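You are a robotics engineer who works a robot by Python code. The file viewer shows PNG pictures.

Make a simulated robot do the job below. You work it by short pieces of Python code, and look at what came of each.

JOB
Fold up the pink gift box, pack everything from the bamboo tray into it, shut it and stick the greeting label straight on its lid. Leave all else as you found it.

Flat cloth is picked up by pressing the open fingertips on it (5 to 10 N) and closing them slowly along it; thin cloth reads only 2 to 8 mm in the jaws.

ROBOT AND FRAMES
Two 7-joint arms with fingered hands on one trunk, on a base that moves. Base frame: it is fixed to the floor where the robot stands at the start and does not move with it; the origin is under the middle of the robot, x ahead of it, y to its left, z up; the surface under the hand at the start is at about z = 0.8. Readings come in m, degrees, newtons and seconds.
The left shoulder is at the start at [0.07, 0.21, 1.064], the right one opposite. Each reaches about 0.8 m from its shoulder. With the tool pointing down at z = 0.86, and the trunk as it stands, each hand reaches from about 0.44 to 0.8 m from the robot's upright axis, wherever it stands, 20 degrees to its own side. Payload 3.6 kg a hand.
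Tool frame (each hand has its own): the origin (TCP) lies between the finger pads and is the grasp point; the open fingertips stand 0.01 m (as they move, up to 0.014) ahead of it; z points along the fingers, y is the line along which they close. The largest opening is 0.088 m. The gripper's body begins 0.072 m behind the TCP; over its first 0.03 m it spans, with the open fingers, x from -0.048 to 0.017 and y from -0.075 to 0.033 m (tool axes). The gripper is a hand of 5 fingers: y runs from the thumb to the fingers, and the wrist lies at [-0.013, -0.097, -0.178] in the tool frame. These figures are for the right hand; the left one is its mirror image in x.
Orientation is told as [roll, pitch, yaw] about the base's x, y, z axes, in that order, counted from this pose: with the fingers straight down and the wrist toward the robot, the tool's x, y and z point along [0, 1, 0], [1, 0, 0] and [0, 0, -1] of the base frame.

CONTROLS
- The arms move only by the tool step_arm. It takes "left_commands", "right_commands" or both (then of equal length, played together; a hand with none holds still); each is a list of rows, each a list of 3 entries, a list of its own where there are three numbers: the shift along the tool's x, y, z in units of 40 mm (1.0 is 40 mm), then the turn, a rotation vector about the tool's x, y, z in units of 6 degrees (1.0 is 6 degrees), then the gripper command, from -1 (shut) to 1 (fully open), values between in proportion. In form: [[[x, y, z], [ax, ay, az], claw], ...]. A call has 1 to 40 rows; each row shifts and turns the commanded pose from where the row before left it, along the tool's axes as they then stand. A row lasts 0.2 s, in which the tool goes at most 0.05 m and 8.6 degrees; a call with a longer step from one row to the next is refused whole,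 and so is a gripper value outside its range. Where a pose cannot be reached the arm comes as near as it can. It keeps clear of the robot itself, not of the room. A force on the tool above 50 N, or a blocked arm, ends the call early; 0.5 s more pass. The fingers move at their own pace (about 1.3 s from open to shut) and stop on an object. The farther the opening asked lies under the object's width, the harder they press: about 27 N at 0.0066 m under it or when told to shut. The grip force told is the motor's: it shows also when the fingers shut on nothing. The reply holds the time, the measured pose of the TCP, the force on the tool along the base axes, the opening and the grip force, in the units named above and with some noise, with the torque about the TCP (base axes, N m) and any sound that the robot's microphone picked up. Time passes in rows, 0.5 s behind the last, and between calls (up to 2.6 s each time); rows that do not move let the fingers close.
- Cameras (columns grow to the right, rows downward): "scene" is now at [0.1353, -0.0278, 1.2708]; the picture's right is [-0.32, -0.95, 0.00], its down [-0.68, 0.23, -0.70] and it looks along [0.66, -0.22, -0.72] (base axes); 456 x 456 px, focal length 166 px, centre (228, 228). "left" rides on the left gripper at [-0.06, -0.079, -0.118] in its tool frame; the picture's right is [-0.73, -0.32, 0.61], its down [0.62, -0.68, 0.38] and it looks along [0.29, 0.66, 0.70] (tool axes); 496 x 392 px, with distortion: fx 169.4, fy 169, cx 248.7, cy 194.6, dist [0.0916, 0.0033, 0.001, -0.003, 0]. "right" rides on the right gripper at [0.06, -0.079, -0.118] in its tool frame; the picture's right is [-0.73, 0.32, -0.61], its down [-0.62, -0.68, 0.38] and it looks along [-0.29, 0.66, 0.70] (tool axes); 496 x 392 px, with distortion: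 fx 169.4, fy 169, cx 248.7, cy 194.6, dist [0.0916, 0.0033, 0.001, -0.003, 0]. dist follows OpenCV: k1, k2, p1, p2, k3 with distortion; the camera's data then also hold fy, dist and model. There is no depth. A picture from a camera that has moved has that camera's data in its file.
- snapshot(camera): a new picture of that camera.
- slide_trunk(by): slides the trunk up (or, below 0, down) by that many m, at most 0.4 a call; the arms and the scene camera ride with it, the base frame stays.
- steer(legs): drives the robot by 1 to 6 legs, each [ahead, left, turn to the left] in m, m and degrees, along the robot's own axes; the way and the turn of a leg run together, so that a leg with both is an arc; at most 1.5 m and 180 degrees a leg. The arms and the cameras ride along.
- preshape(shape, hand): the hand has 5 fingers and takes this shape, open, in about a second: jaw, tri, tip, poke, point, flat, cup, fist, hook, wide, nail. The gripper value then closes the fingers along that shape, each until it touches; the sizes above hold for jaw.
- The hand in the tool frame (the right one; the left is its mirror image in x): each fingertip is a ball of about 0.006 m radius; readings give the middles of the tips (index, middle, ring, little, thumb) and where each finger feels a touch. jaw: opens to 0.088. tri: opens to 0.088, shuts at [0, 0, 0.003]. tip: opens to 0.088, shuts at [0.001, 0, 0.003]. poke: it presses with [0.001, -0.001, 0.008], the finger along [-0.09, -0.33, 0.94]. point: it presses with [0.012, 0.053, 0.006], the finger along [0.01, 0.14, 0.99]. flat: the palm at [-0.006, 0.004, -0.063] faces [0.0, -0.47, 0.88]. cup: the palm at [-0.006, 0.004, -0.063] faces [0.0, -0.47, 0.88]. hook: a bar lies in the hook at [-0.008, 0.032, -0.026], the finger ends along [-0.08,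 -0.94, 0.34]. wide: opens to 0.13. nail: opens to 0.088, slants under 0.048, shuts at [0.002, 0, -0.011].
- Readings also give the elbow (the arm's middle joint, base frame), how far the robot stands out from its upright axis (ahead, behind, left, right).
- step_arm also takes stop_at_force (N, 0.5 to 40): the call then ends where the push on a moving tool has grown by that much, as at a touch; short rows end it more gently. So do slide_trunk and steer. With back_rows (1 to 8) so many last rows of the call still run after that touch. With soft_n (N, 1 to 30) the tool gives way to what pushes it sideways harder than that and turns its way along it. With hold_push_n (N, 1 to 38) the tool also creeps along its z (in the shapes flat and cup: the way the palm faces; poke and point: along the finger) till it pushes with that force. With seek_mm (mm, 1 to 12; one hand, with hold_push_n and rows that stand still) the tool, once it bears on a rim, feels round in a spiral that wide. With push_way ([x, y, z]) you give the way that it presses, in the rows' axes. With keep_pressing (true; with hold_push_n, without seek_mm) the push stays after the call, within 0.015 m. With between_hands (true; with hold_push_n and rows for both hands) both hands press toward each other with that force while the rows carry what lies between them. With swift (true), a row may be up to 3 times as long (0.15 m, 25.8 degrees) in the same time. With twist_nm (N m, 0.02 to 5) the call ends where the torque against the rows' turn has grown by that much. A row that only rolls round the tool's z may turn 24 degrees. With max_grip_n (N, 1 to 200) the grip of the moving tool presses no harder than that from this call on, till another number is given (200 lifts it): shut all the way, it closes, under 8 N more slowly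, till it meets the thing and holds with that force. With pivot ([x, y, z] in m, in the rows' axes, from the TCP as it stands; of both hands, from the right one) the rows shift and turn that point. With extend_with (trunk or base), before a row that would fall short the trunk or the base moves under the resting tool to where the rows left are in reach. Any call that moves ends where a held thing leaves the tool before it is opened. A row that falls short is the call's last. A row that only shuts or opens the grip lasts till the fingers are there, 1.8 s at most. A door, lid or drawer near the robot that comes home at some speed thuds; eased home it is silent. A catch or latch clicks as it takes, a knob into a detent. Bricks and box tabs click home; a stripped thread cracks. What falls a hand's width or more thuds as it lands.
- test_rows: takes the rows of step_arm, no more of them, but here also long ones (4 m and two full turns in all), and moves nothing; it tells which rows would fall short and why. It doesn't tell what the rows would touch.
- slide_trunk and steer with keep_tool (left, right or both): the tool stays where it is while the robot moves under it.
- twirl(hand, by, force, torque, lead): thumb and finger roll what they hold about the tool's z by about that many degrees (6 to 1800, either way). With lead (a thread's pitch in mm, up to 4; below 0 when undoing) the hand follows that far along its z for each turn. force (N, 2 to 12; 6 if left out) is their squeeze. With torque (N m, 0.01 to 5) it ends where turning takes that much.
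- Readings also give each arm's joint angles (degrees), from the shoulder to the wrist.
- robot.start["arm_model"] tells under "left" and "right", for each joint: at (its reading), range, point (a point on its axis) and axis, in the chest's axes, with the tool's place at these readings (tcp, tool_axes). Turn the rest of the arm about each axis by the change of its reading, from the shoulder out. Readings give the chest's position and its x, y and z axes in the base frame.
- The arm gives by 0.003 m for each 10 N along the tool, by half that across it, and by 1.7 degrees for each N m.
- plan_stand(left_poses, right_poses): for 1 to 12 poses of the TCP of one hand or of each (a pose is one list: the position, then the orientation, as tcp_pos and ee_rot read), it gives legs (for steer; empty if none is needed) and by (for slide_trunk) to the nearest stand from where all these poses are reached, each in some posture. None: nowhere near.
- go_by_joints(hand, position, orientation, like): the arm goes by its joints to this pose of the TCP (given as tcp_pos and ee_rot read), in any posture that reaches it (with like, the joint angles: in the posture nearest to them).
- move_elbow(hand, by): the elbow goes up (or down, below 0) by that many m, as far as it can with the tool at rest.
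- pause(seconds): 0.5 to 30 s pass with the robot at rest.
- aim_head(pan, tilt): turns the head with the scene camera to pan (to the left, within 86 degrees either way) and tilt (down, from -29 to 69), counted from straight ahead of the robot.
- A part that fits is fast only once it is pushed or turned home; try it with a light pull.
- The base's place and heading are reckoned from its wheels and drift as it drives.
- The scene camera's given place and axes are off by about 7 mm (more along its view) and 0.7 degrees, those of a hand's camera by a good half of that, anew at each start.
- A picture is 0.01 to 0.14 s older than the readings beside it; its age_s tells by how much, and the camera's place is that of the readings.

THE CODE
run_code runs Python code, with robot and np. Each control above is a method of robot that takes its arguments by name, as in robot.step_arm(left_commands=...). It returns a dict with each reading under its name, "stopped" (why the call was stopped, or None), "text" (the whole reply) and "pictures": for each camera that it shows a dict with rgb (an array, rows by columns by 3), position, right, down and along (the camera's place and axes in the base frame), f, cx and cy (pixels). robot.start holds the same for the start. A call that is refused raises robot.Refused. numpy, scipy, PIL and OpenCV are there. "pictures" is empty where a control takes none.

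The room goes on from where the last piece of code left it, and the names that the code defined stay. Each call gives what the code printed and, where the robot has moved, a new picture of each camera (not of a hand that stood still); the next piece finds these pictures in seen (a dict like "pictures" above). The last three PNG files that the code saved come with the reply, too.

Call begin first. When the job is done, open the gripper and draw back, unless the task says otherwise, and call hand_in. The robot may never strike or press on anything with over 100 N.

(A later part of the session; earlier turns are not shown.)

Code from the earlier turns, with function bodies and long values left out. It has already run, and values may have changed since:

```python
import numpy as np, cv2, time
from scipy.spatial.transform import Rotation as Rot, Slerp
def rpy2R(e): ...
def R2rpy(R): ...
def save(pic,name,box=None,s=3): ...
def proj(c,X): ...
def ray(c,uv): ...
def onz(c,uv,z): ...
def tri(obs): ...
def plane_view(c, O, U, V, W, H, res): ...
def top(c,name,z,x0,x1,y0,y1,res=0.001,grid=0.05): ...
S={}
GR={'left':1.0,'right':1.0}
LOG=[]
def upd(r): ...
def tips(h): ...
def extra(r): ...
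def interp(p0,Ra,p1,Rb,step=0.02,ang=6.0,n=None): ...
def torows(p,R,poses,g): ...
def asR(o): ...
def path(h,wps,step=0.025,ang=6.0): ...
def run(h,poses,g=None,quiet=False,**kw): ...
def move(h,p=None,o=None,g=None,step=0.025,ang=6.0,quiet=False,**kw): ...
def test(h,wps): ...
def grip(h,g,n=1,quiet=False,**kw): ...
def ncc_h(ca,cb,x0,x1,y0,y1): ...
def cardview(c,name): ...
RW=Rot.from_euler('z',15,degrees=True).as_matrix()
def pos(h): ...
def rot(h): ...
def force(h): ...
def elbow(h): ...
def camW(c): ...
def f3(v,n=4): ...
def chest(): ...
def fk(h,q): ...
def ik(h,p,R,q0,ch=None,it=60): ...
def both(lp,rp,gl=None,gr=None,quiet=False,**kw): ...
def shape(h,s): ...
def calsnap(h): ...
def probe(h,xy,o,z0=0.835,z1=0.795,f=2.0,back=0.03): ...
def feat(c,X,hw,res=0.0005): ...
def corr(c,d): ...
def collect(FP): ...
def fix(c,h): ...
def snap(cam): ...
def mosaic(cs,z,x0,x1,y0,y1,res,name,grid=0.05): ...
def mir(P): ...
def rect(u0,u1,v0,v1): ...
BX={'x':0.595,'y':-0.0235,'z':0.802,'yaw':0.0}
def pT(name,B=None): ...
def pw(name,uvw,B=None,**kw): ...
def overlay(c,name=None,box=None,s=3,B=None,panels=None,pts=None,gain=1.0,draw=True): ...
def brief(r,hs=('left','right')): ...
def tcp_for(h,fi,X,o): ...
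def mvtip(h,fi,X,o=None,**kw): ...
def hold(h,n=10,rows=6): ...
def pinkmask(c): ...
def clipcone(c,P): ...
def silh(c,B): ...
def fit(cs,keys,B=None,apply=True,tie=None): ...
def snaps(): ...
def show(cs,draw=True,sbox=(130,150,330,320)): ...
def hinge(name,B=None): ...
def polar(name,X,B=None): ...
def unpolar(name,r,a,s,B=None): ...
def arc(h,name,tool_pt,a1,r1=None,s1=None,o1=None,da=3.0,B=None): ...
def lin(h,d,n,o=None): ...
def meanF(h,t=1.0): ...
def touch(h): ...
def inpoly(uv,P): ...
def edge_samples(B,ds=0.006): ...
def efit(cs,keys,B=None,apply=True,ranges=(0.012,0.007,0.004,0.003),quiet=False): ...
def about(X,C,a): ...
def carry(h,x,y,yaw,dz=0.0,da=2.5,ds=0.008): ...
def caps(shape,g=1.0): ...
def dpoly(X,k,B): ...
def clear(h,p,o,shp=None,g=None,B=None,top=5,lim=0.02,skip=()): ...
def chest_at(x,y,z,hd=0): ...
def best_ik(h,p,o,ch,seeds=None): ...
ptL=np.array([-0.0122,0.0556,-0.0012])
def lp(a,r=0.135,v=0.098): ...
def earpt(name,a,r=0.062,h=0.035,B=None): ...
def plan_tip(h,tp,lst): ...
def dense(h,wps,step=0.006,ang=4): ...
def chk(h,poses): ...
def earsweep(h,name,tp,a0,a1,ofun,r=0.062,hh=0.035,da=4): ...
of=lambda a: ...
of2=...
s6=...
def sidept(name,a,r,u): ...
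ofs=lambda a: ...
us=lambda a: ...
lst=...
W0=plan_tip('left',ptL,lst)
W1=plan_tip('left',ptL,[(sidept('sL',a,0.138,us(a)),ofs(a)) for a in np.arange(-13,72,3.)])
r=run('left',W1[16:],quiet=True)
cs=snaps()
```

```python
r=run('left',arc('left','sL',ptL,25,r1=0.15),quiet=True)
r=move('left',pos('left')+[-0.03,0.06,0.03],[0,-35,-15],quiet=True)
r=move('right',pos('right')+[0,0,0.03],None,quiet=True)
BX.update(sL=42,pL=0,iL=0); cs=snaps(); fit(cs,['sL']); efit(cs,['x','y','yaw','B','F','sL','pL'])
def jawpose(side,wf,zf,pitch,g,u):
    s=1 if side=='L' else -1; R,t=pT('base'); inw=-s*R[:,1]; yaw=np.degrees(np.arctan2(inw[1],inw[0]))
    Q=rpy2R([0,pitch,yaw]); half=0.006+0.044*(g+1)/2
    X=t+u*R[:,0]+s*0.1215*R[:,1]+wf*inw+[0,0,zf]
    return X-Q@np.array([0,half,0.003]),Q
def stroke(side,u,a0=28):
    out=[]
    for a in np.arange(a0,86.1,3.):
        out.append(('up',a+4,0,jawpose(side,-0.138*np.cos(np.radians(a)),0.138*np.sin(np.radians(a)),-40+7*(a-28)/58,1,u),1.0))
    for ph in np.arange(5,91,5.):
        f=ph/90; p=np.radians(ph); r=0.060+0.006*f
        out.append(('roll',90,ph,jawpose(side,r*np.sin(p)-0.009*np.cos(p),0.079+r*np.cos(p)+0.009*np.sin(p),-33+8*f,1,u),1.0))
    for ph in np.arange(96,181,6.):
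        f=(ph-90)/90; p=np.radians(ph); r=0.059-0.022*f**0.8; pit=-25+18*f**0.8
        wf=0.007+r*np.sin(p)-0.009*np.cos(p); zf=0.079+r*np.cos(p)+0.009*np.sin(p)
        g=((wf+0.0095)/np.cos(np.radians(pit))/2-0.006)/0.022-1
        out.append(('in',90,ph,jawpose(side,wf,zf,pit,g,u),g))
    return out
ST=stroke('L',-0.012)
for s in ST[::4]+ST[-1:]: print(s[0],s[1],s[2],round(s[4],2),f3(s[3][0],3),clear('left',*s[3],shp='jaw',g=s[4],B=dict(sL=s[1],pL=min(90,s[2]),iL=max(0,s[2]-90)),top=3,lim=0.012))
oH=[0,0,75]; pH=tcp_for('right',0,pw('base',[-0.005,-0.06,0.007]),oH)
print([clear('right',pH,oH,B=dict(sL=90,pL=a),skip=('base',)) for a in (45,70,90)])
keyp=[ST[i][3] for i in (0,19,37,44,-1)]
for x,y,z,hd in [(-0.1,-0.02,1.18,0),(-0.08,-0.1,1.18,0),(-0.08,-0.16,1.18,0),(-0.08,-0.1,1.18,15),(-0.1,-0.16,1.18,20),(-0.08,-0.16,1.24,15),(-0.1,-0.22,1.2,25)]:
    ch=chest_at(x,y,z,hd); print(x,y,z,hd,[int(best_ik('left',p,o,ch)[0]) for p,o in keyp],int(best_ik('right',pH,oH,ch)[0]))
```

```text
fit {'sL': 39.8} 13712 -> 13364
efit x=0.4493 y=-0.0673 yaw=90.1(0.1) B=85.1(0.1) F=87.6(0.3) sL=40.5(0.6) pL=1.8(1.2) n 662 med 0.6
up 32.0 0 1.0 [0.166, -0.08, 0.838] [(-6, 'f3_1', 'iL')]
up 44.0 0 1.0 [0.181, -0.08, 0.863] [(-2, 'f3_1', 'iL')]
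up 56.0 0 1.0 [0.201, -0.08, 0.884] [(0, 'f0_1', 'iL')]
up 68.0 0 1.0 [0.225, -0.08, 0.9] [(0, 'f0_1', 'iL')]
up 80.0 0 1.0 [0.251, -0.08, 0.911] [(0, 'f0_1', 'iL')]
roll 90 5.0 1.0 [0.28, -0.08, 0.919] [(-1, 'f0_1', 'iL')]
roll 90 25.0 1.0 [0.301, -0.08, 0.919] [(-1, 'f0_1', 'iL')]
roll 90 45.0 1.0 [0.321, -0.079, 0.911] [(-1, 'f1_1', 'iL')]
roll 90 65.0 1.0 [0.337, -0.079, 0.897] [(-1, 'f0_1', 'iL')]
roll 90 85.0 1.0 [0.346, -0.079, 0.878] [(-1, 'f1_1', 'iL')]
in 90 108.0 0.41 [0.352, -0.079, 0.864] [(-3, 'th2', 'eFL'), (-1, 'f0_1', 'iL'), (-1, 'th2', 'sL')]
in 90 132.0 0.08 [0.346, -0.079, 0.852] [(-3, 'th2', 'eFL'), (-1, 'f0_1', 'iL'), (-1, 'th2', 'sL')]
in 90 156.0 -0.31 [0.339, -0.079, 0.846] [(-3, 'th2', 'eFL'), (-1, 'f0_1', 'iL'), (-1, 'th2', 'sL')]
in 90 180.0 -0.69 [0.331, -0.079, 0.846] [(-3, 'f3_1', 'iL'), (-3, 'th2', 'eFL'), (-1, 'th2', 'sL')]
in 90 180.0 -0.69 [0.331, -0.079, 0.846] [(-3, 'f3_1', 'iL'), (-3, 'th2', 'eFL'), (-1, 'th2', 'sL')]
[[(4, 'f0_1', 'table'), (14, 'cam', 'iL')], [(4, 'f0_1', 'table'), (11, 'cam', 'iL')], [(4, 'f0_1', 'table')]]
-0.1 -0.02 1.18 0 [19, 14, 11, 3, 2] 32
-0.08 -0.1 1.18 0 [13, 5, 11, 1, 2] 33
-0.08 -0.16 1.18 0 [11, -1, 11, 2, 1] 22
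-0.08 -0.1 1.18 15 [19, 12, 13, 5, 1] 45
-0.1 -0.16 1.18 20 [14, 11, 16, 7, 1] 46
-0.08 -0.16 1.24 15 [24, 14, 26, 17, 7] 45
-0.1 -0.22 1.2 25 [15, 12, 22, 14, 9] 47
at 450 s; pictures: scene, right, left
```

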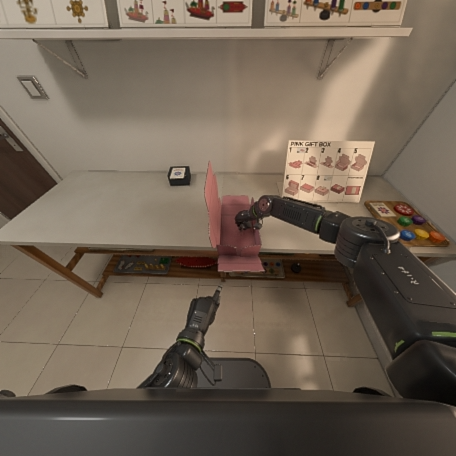

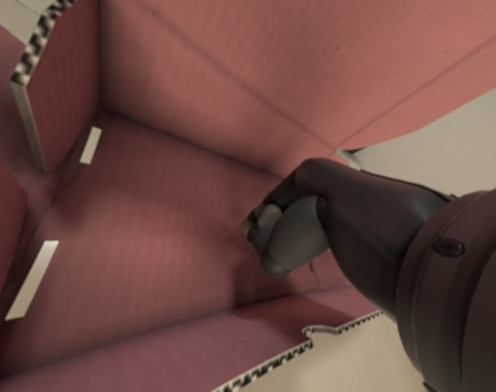

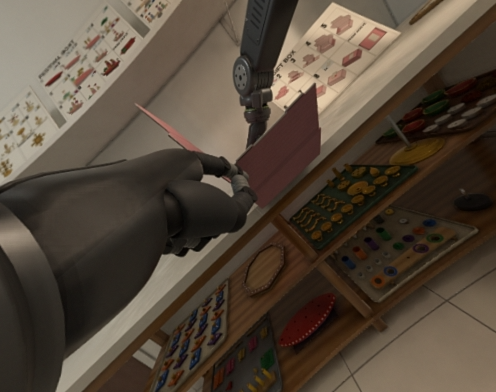

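```python
def robotW():
    x,y,hd=S['robot x, y, heading']; p=RW@np.array([x,y,0]); return p[0],p[1],hd+15
def goto(x,y,hd,**kw):
    x0,y0,h0=robotW(); d=Rot.from_euler('z',-h0,degrees=True).apply([x-x0,y-y0,0])
    a=hd-h0
    if abs(a)<1: legs=[[float(d[0]),float(d[1]),0]]
    else: legs=[[float(d[0]),float(d[1]),0],[0,0,float(a)]]
    r=upd(robot.steer(legs=legs,**kw)); print('robot',f3(robotW(),3),r['stopped'],'chest',f3(chest()[0],3)); return r
r=both(path('left',[([0.15,0.15,0.95],[0,-30,-20])]),path('right',[(pos('right')+[0,-0.01,0.11],None),([0.36,-0.28,0.98],[0,-5,40])]))
upd(robot.slide_trunk(by=float(1.24-chest()[0][2])))
goto(-0.10,-0.20,20)
upd(robot.aim_head(pan=-8,tilt=50))
shape('left','jaw')
cs=snaps(); fit(cs,['x','y','yaw']); efit(cs,['x','y','yaw','B','F','sL','eFL','eBL']); brief(r); show(cs,sbox=(150,140,320,320))
```

```text
L p [0.1285, 0.0391, 0.8787] r [0.3, -34.2, -16.1] F [-0.2, -0.1, 0.1] gap 0.0 q [-27, 31, -45, 144, -49, -49, 51] el [-0.22, 0.33, 0.93]
R p [0.4498, -0.0916, 0.8738] r [-0.2, 0.0, 59.7] F [-1.3, 1.0, -0.4] gap 0.0 q [79, 25, -96, 62, 104, -42, -31] el [0.17, -0.34, 1.12]
   >> ['left hand out of reach, approached as far as the arm can: row 2 (row 2: joint 4 at its end (1 is at the shoulder); short by 0.017 m and 1.0 degrees)']
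robot [-0.106, -0.202, 20.3] None chest [-0.099, -0.202, 1.24]
fit {'x': 0.4508, 'y': -0.0683, 'yaw': 90.3} 10079 -> 9804
efit x=0.4510 y=-0.0688 yaw=90.3(0.0) B=85.0(0.1) F=86.2(0.3) sL=40.1(0.1) eFL=76.5(1.4) eBL=85.7(1.5) n 953 med 0.45
L p [0.1706, -0.0381, 0.9346] r [0.3, -34.0, 4.4] F [0.1, -0.2, 0.0] gap 0.0829 q [-27, 31, -45, 144, -49, -49, 51] el [-0.26, 0.12, 0.99]
R p [0.5159, -0.0466, 0.9297] r [-0.1, 0.0, 80.2] F [-0.8, 0.1, -0.6] gap 0.0 q [79, 25, -97, 62, 106, -42, -32] el [0.34, -0.37, 1.18]
   >> ['left hand out of reach, approached as far as the arm can: row 2 (row 2: joint 4 at its end (1 is at the shoulder); short by 0.017 m and 1.0 degrees)']
at 458 s; pictures: scene, right, left, s.png, l.png, r.png
```

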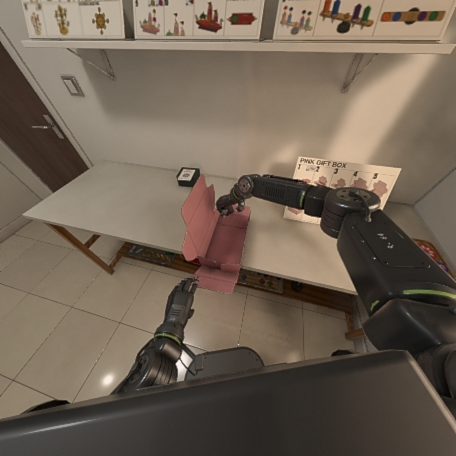

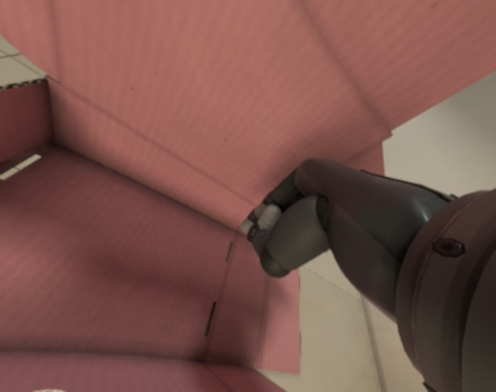

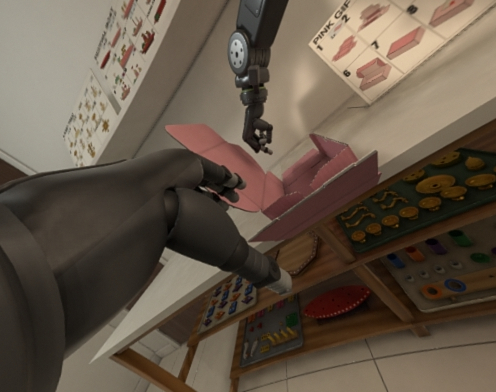

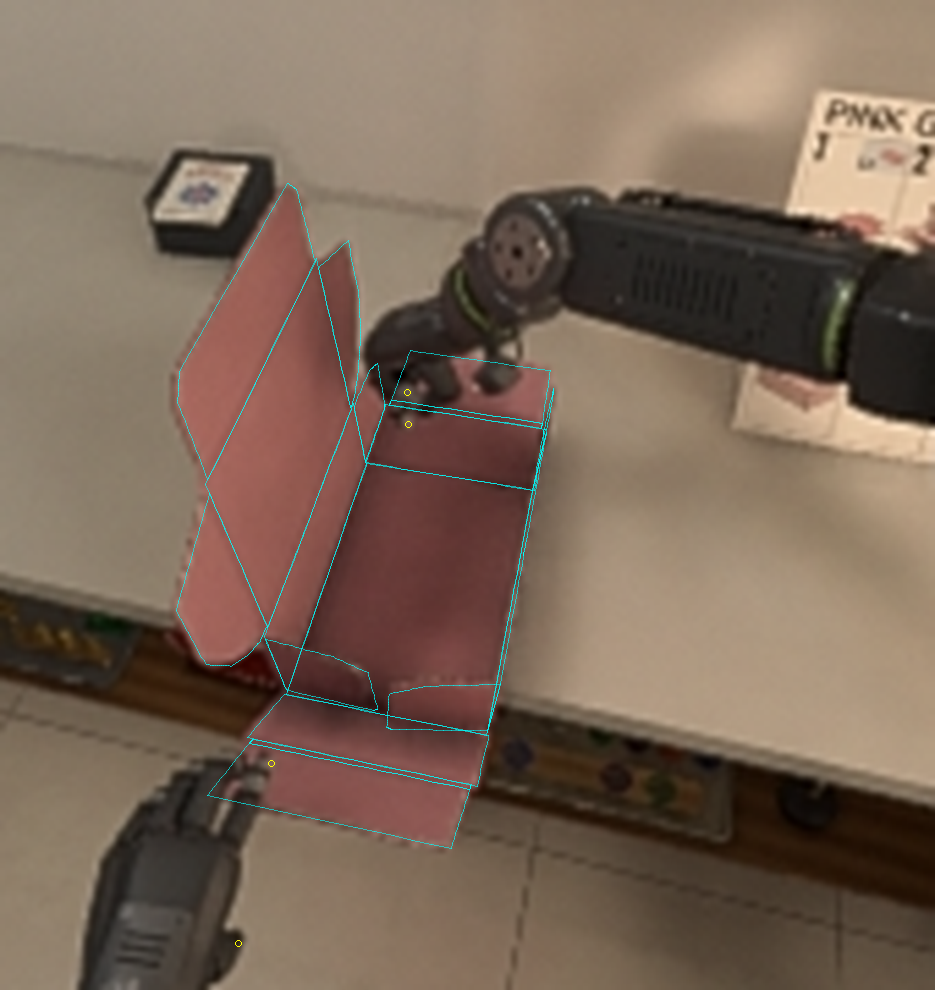

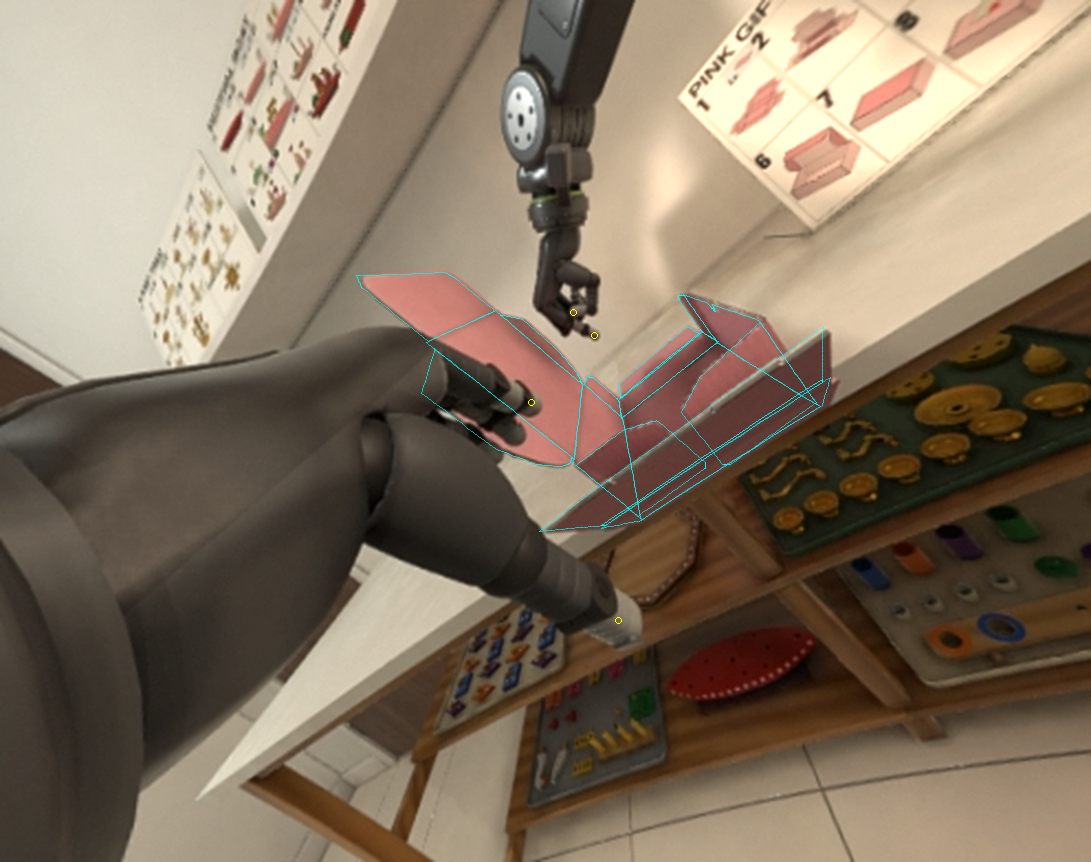

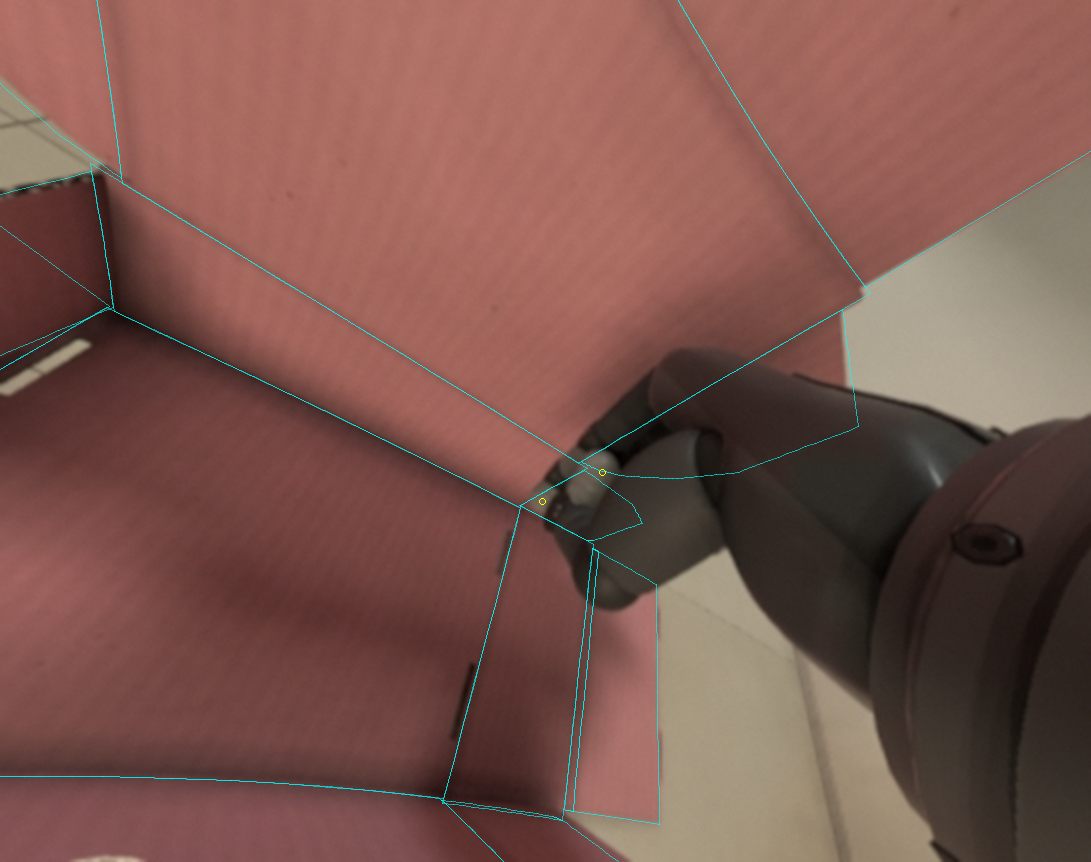

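```python
class Halt(Exception): pass
def guard(r,kw):
    bad=[l for l in extra(r) if 'out of reach' in l or 'fall short' in l]
    if bad or (r.get('stopped') and 'stop_at_force' not in kw and 'twist_nm' not in kw):
        brief(r); raise Halt(str(bad)+str(r.get('stopped')))
def run(h,poses,g=None,quiet=False,**kw):
    if g is None: g=GR[h]
    rows=torows(pos(h),rot(h),poses,g); GR[h]=rows[-1][2]
    for i in range(0,len(rows),40):
        r=upd(robot.step_arm(**{h+'_commands':rows[i:i+40]},**kw)); guard(r,kw)
        if r.get('stopped'): break
    if not quiet: brief(r,(h,))
    return r
def both(lp,rp,gl=None,gr=None,quiet=False,**kw):
    n=max(len(lp),len(rp))
    def pad(h,ps):
        ps=list(ps) or [(pos(h),rot(h))]
        return ps+[ps[-1]]*(n-len(ps))
    L=torows(pos('left'),rot('left'),pad('left',lp),GR['left'] if gl is None else gl); Rr=torows(pos('right'),rot('right'),pad('right',rp),GR['right'] if gr is None else gr)
    GR['left']=L[-1][2]; GR['right']=Rr[-1][2]
    for i in range(0,n,40):
        r=upd(robot.step_arm(left_commands=L[i:i+40],right_commands=Rr[i:i+40],**kw)); guard(r,kw)
        if r.get('stopped'): break
    if not quiet: brief(r)
    return r
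BX.update(eFL=87,eBL=88,F=87.5,pL=0)
pH=tcp_for('right',0,pw('base',[-0.003,-0.06,0.025]),oH)
r=run('right',path('right',[(pH+[0,0,0.09],oH),(pH,oH)],0.015)); hold('right',11)
ST=stroke('L',-0.012)
w=[(pos('left')+[-0.022,-0.02,-0.035],[0,-37,2]),(ST[0][3][0]+[-0.022,0,0.0],ST[0][3][1]),ST[0][3]]
ps=path('left',w,0.01,5); print([clear('left',p,o,top=1) for p,o in ps])
chk('left',ps); chk('left',path('left',w,0.03,10)+[s[3] for s in ST[::2]])
```

```text
R p [0.5131, -0.0723, 0.8306] r [0.0, 0.1, 74.9] F [0.1, 0.0, -0.1] gap 0.0 q [69, 24, -98, 56, 104, -32, -35] el [0.32, -0.37, 1.13]
R p [0.5142, -0.0703, 0.8115] r [-0.1, -0.2, 74.8] F [1.5, 0.7, 10.2] gap 0.0 q [66, 21, -95, 50, 105, -32, -39] el [0.32, -0.36, 1.11]
   >> ['left_mean force: [0.19, -0.18, 0.05]', 'right_mean force: [1.87, 0.81, 8.47]', 'right_still pressing with: 11', 'right_touch: [[0.0056, 0.0021, 0.0077], -, -, -, -]']
[[], [], [], [], [(18, 'f0_1', 'iL')], [(12, 'f0_1', 'iL')], [(9, 'f0_1', 'iL')], [(9, 'f0_1', 'iL')], [(13, 'f0_1', 'iL')], [(19, 'f2_1', 'iL')], [], [], [], [], [(17, 'f3_1', 'iL')]]
every row is in reach
every row is in reach
at 464 s; pictures: scene, right
```

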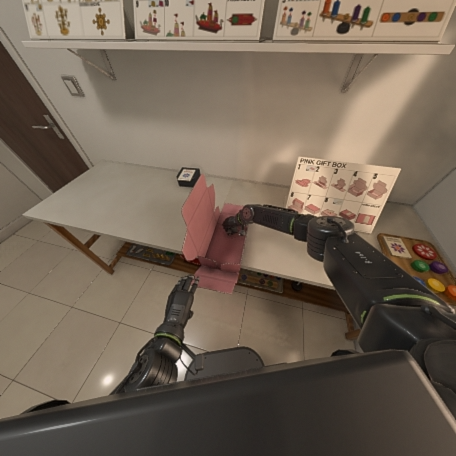

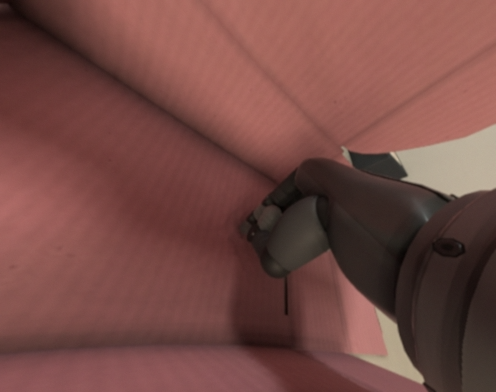

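```python
r=run('left',ps,quiet=True)
def runST(h,items,**kw):
    r=run(h,[s[3] for s in items],[s[4] for s in items],quiet=True,**kw); s=items[-1]
    print(s[:3],'err',f3((pos(h)-s[3][0])*1000,1),'gap',S[h+'_finger_gap'],'gf',S[h+'_grip_force'],[l[:200] for l in extra(r) if 'joints allow' not in l and ('touch' not in l or l.startswith(h)) and 'pressing' not in l and 'mean' not in l],'F',f3(meanF(h),2)); return r
r=runST('left',[s for s in ST if s[0]=='up'])
r=runST('left',[s for s in ST if s[0]=='roll' and s[2]<=45])
BX.update(sL=90,pL=30,iL=15); cs=snaps(); efit(cs,['x','y','yaw','B','F','sL','pL','iL']); show(cs,sbox=(150,140,320,320))
```

```text
('up', np.float64(89.0), 0) err [0.1, -1.1, 0.8] gap 0.0822 gf 0.1 ['left_touch: [-, [0.0062, 0.0527, 0.0089], -, -, -]'] F [-0.41, -0.16, 0.13]
('roll', 90, np.float64(45.0)) err [-0.3, 0.4, -0.4] gap 0.0819 gf 0.1 ['left_touch: [-, [0.0062, 0.053, 0.0095], -, -, -]'] F [-1.99, -0.08, 0.96]
efit x=0.4525 y=-0.0697 yaw=90.7(0.1) B=84.5(0.1) F=87.0(0.3) sL=89.0(0.5) pL=32.0(9.3) iL=14.9(9.9) n 654 med 0.5
at 478 s; pictures: scene, left, s.png, l.png, r.png
```

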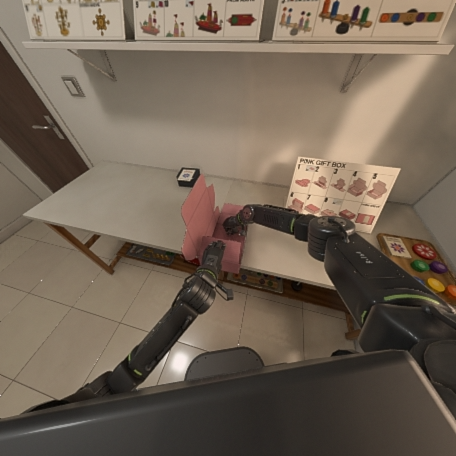

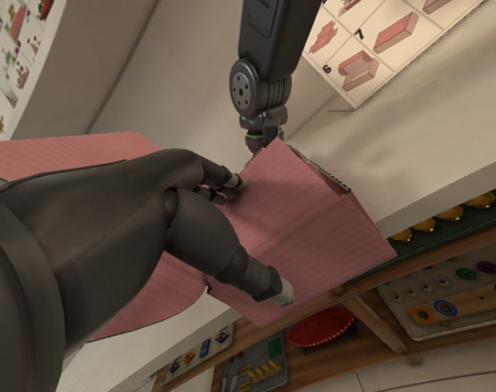

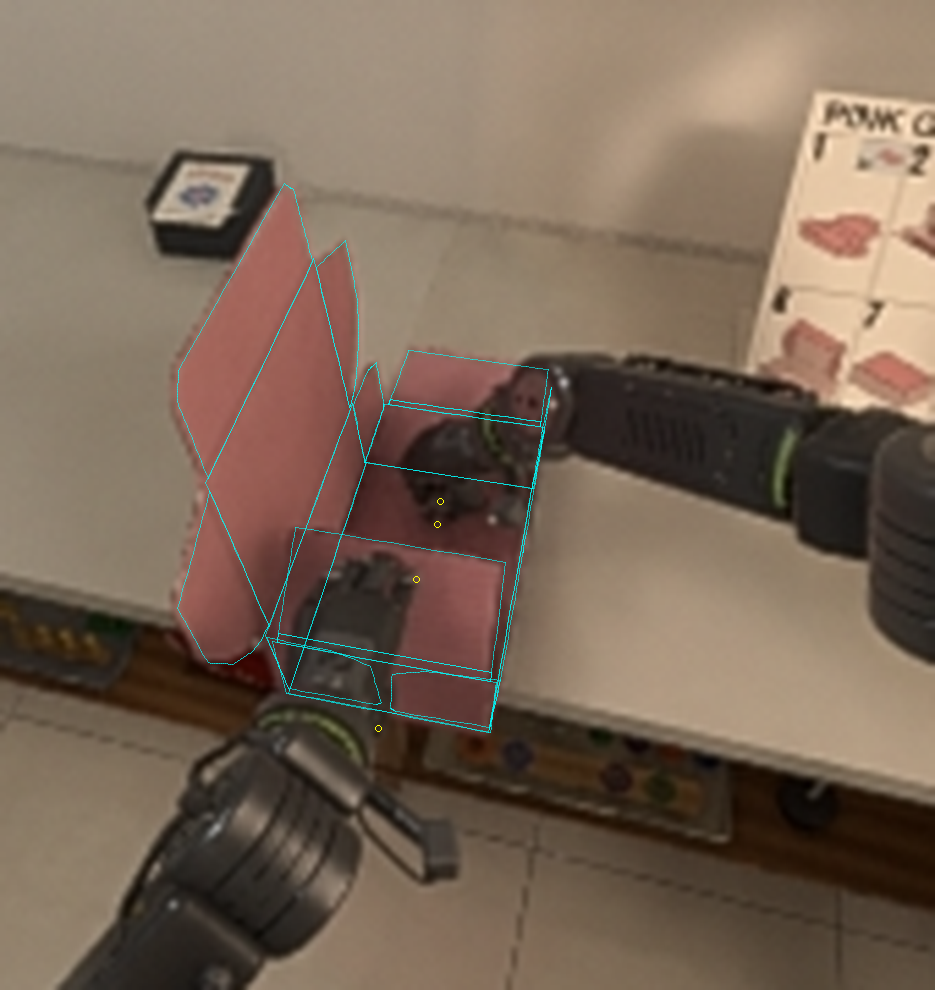

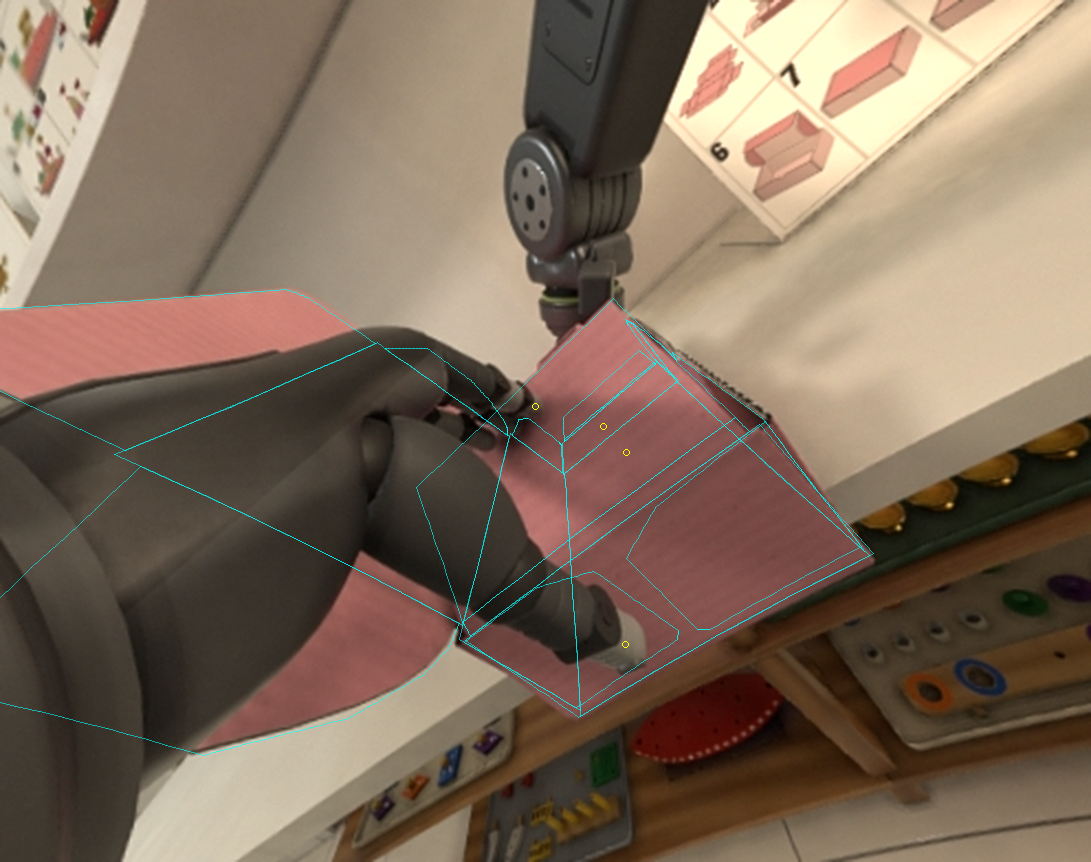

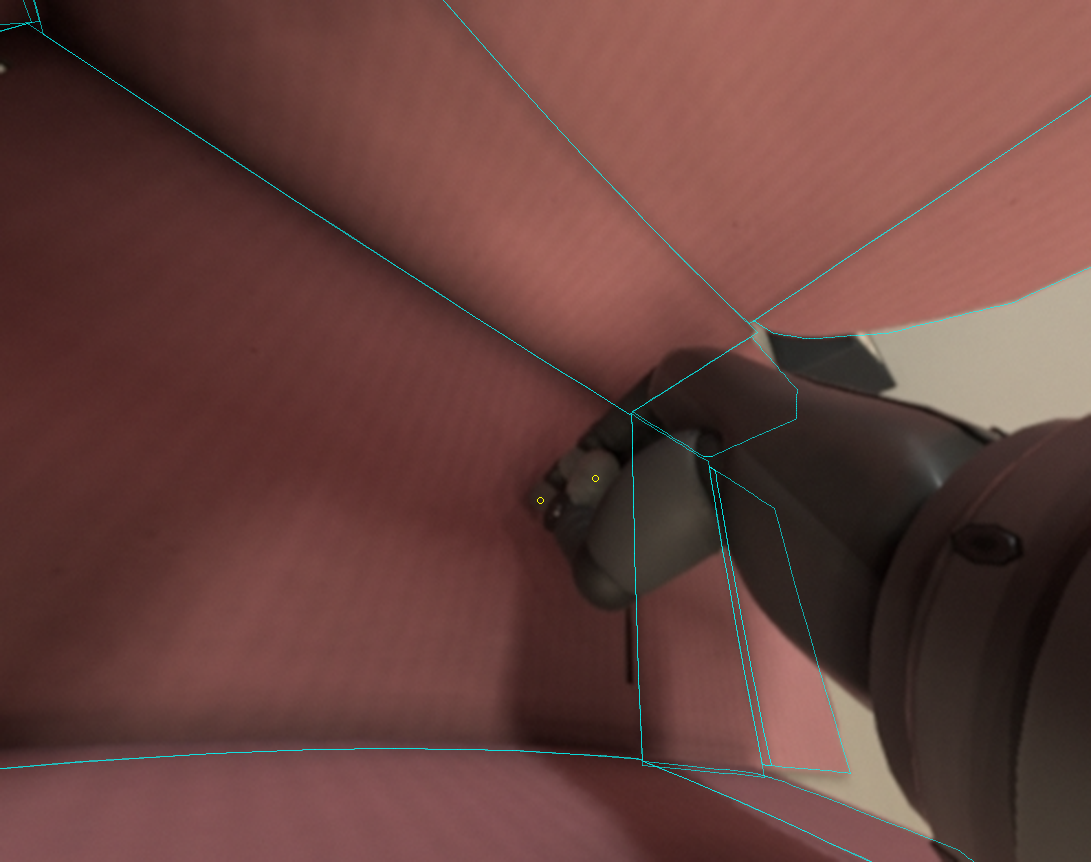

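```python
BX['x']=0.452
ST=stroke('L',-0.012)
r=runST('left',[s for s in ST if s[0]=='roll' and s[2]>45])
r=runST('left',[s for s in ST if s[0]=='in' and s[2]<=120])
print(S['left_fingertips'])
BX.update(sL=89,pL=80,iL=40); cs=snaps(); efit(cs,['x','y','yaw','B','F','sL','pL','iL']); show(cs[:2],sbox=(150,140,320,320),draw=False)
```

```text
('roll', 90, np.float64(90.0)) err [-0.8, 0.4, 0.1] gap 0.0819 gf 0.0 ['left_touch: [[-0.0047, 0.0481, 0.0069], [0.0097, 0.0512, 0.0076], -, -, -]'] F [0.25, -0.19, 1.77]
('in', 90, np.float64(120.0)) err [-0.3, 0.1, -0.5] gap 0.0565 gf 5.2 ['left_touch: [[-0.0055, 0.0299, 0.0068], [0.0089, 0.032, 0.0073], [0.0231, 0.0281, 0.004], -, [0.0, -0.0279, 0.0039]]'] F [-1.18, 0.06, 2.26]
[[-0.0045, 0.0317, 0.0031], [0.0091, 0.0333, 0.0028], [0.0234, 0.0287, 0.0001], [0.0365, 0.0276, -0.0098], [0.0, -0.032, 0.0027]]
efit x=0.4516 y=-0.0696 yaw=90.6(0.1) B=85.8(0.1) F=86.0(0.3) sL=91.4(0.5) pL=55.7(7.0) iL=61.0(6.8) n 712 med 0.55
at 484 s; pictures: scene, left, s.png, l.png
```

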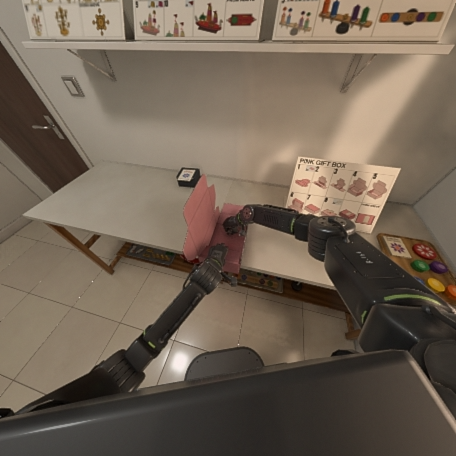

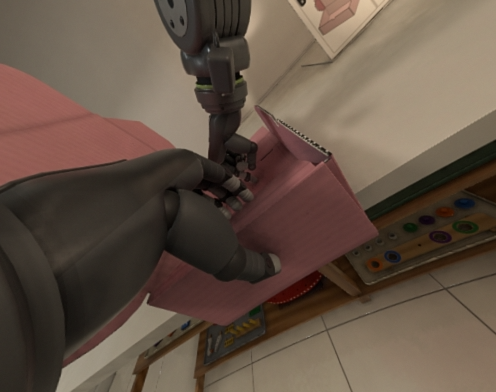

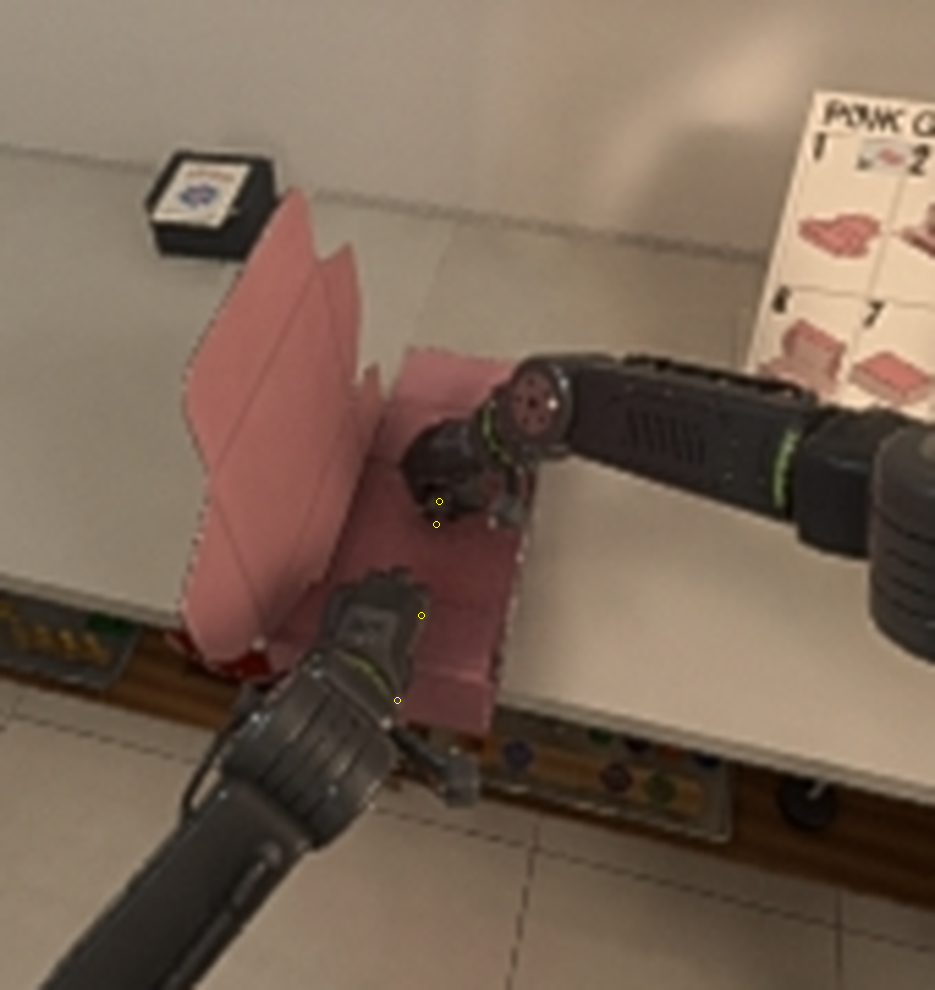

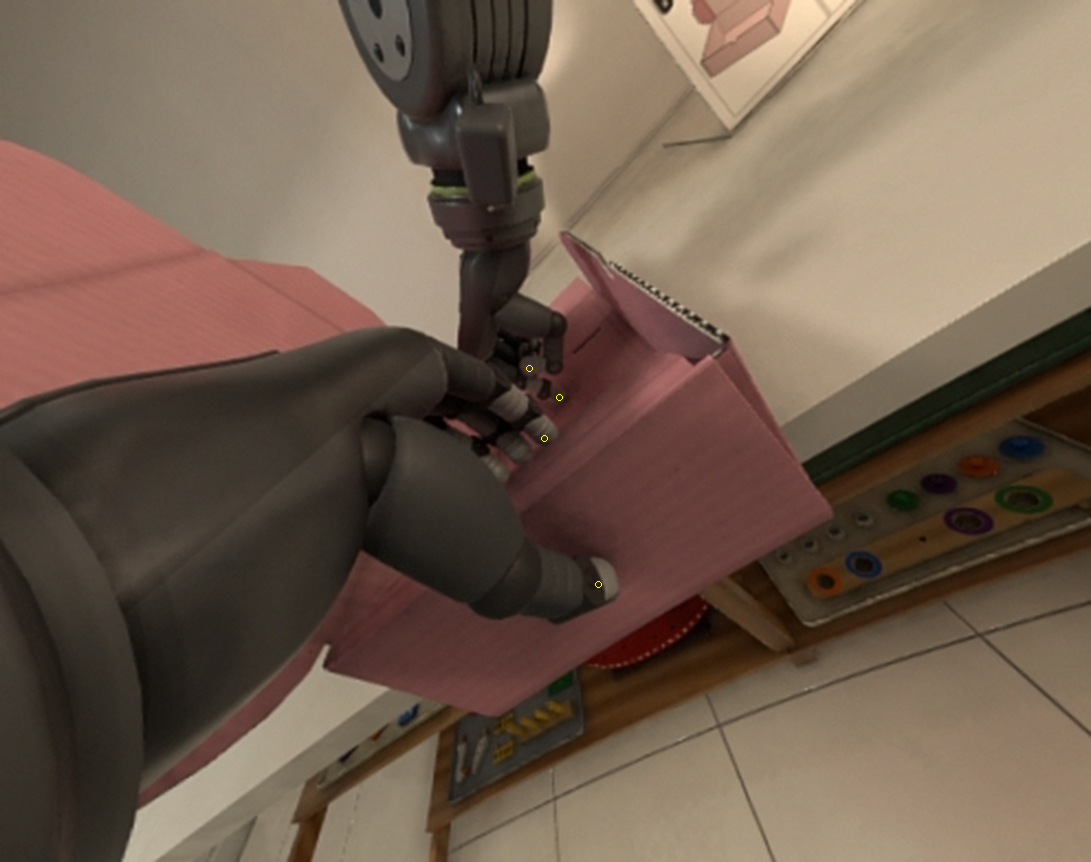

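```python
r=runST('left',[s for s in ST if s[0]=='in' and 120<s[2]<=156],max_grip_n=20)
r=runST('left',[s for s in ST if s[0]=='in' and s[2]>156])
print(S['left_fingertips'])
r=grip('left',-1,2); print(S['left_grip_force'],S['left_fingertips'])
BX.update(sL=90,pL=90,iL=88); cs=snaps(); show(cs[:2],sbox=(150,140,320,320),draw=False)
```

```text
('in', 90, np.float64(156.0)) err [2.0, -0.1, -0.1] gap 0.0357 gf 5.3 ['left_touch: [[-0.0051, 0.0205, 0.0056], [0.0088, 0.0212, 0.0052], -, -, [0.0002, -0.0167, 0.0037]]'] F [-1.5, 0.64, 0.28]
('in', 90, np.float64(180.0)) err [3.5, 0.3, -0.0] gap 0.0172 gf 18.9 ['left_touch: [[-0.0059, 0.0118, 0.0042], [0.0097, 0.012, 0.0037], [0.0235, 0.0121, 0.0004], [0.0359, 0.011, -0.0094], [0.0, -0.0078, 0.0012]]'] F [5.59, 0.4, 0.11]
[[-0.0058, 0.0152, 0.0029], [0.0088, 0.0165, 0.0031], [0.0232, 0.0159, 0.0002], [0.0361, 0.0128, -0.0091], [0.0003, -0.013, 0.0026]]
L p [0.337, -0.0831, 0.8469] r [-0.3, -7.5, 0.5] F [5.4, 0.2, -0.3] gap 0.0154 q [12, 7, -47, 106, -8, -70, 31] el [-0.04, 0.07, 0.94]
   >> ['left_mean force: [5.63, -1.48, 0.06]', 'left_touch: [[-0.0044, 0.0115, 0.0035], [0.0085, 0.0117, 0.0043], [0.023, 0.0113, 0.0014], [0.036, 0.0091, -0.0085], [0.0003, -0.0092, 0.0024]]', 'right_mean force: [-2.05, -0.16, 9.63]', 'right_still pressing with: 11', 'right_touch: [[0.0042, 0.0058, 0.0087], -, -, -, -]']
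20.4 [[-0.0042, 0.0155, 0.0026], [0.0082, 0.0151, 0.0035], [0.0235, 0.0155, -0.0002], [0.0361, 0.0128, -0.0091], [-0.0005, -0.0122, 0.0022]]
at 490 s; pictures: scene, left, s.png, l.png
```

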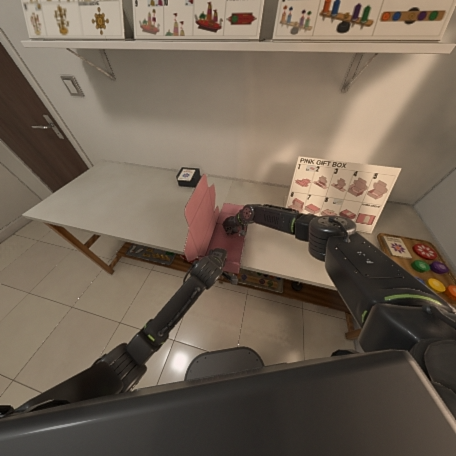

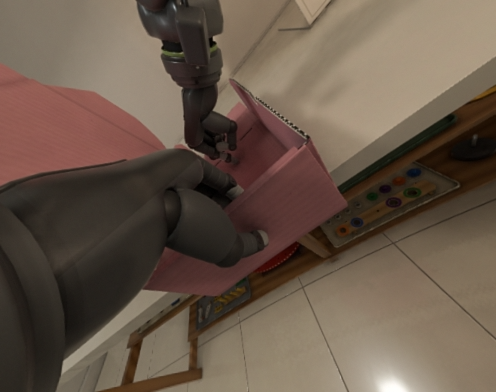

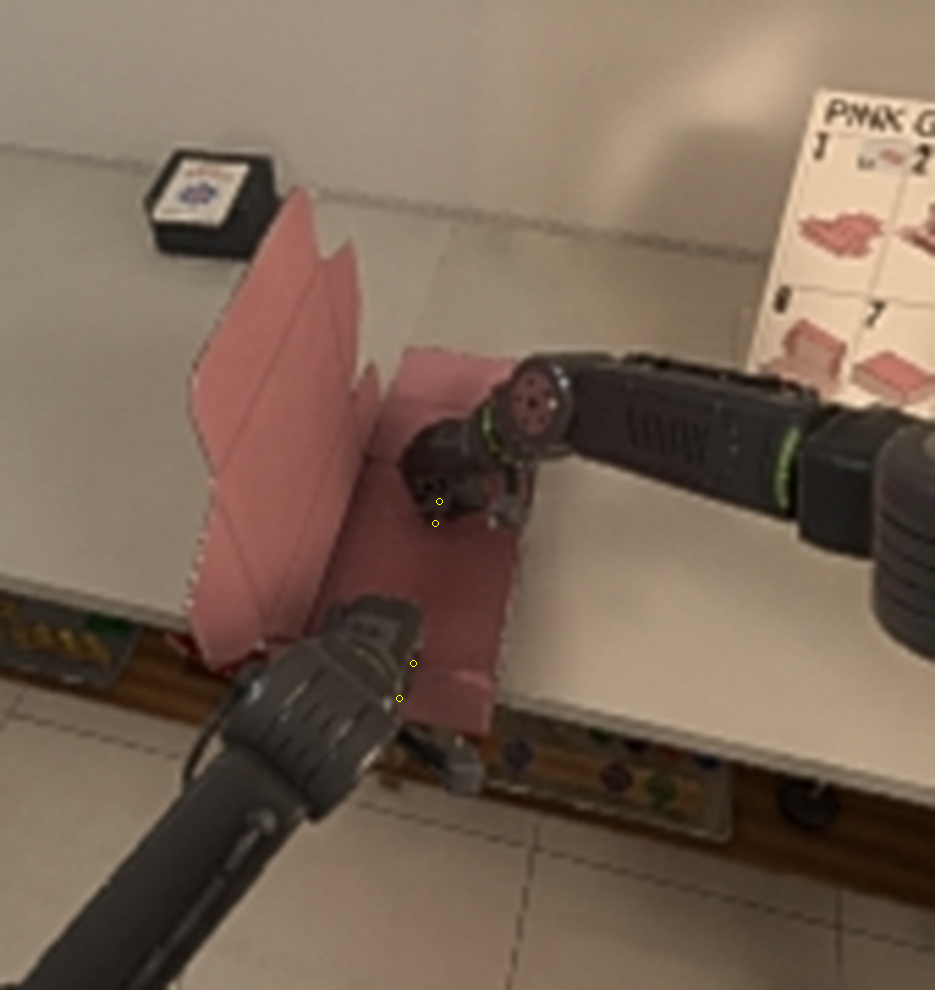

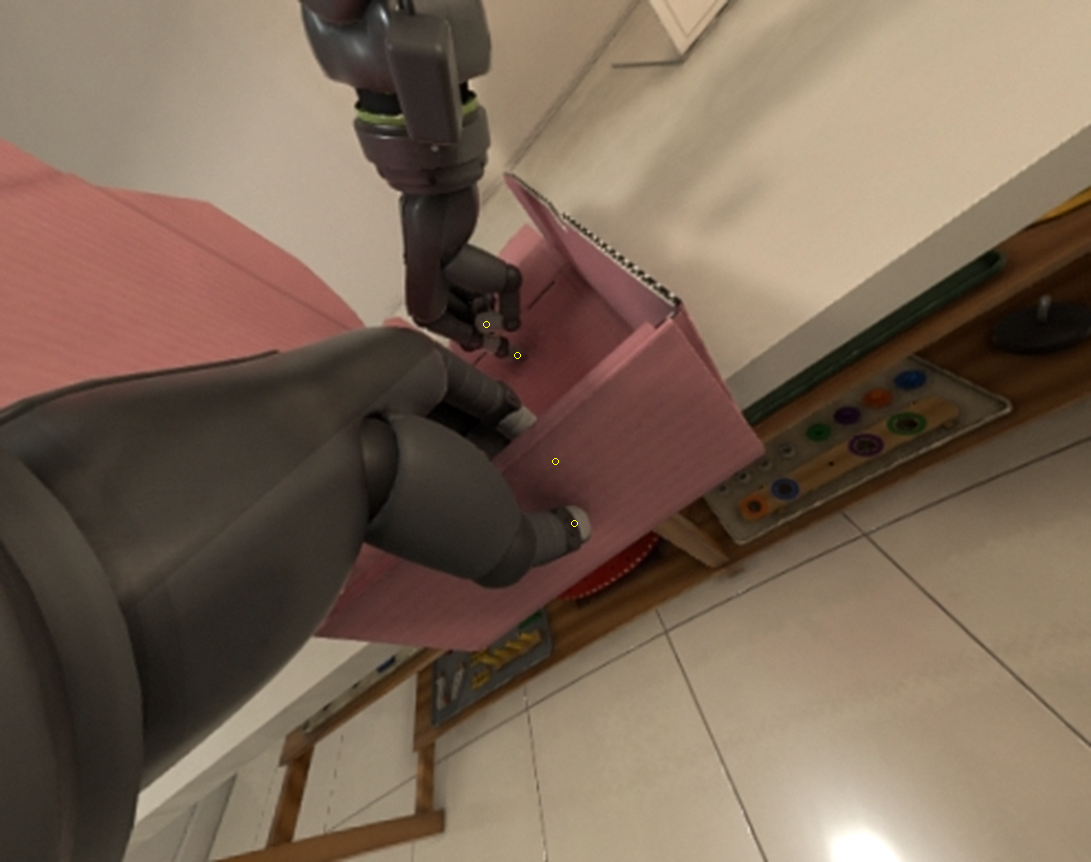

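```python
r=move('right',pos('right')+[0,0,0.02],None,step=0.005,quiet=True); brief(r)
for w in ([([0.50,-0.07,0.88],[0,0,90]),([0.455,-0.06,0.86],[0,0,125])],[([0.50,-0.07,0.88],[0,0,90]),([0.44,-0.05,0.86],[0,0,115])]):
    ps=path('right',w,0.02,6); chk('right',ps); print([clear('right',p,o,top=1) for p,o in ps])
print([l['text'] for l in LOG[-12:] if 'sound' in l['text'] or 'click' in l['text']])
```

```text
L p [0.3351, -0.0835, 0.8473] r [-0.2, -7.4, 0.6] F [0.6, -0.7, 1.4] gap 0.0147 q [12, 7, -47, 106, -8, -70, 31] el [-0.04, 0.07, 0.94]
R p [0.5133, -0.0722, 0.8281] r [0.0, -0.2, 74.9] F [-0.9, -0.5, 0.4] gap 0.0 q [68, 24, -96, 56, 102, -32, -34] el [0.32, -0.37, 1.13]
   >> ['left_touch: [[-0.0046, 0.0111, 0.0039], [0.0091, 0.0111, 0.0043], [0.0232, 0.0102, -0.0001], [0.0355, 0.008, -0.0103], [0.0006, -0.0083, 0.0033]]']
every row is in reach
[[], [], [], [], [], [], [], [], []]
every row is in reach
[[], [], [], [], [], [], [], []]
[]
at 491 s; pictures: scene, right
```

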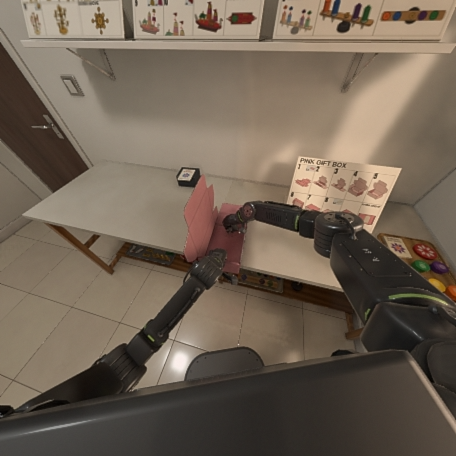

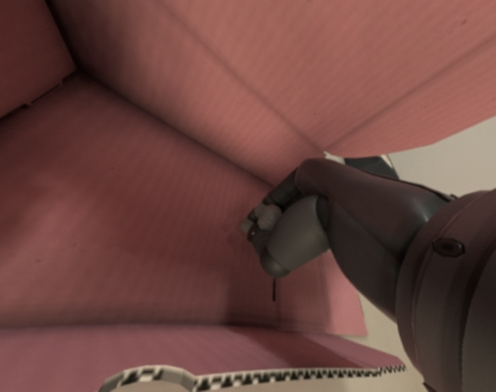

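```python
r=run('right',path('right',[([0.50,-0.07,0.88],[0,0,90]),([0.465,-0.05,0.86],[0,0,125])],0.02,6))
c=snap('right'); overlay(c,'a.png',(0,0,330,392),3,gain=1.6,draw=False); overlay(c,'b.png',(0,0,330,392),3,gain=1.6,pts=tips('left'))
```

```text
R p [0.4661, -0.0516, 0.8601] r [0.2, 0.0, 125.2] F [-0.2, 0.1, 0.6] gap 0.0 q [68, 10, -83, 35, 114, -71, -92] el [0.31, -0.3, 1.13]
   >> ['left_touch: [[-0.0037, 0.0111, 0.0036], [0.0087, 0.0105, 0.0034], [0.0226, 0.0096, -0.0005], [0.036, 0.0087, -0.0097], [0.0, -0.01, 0.0026]]']
at 493 s; pictures: scene, right, a.png, b.png
```

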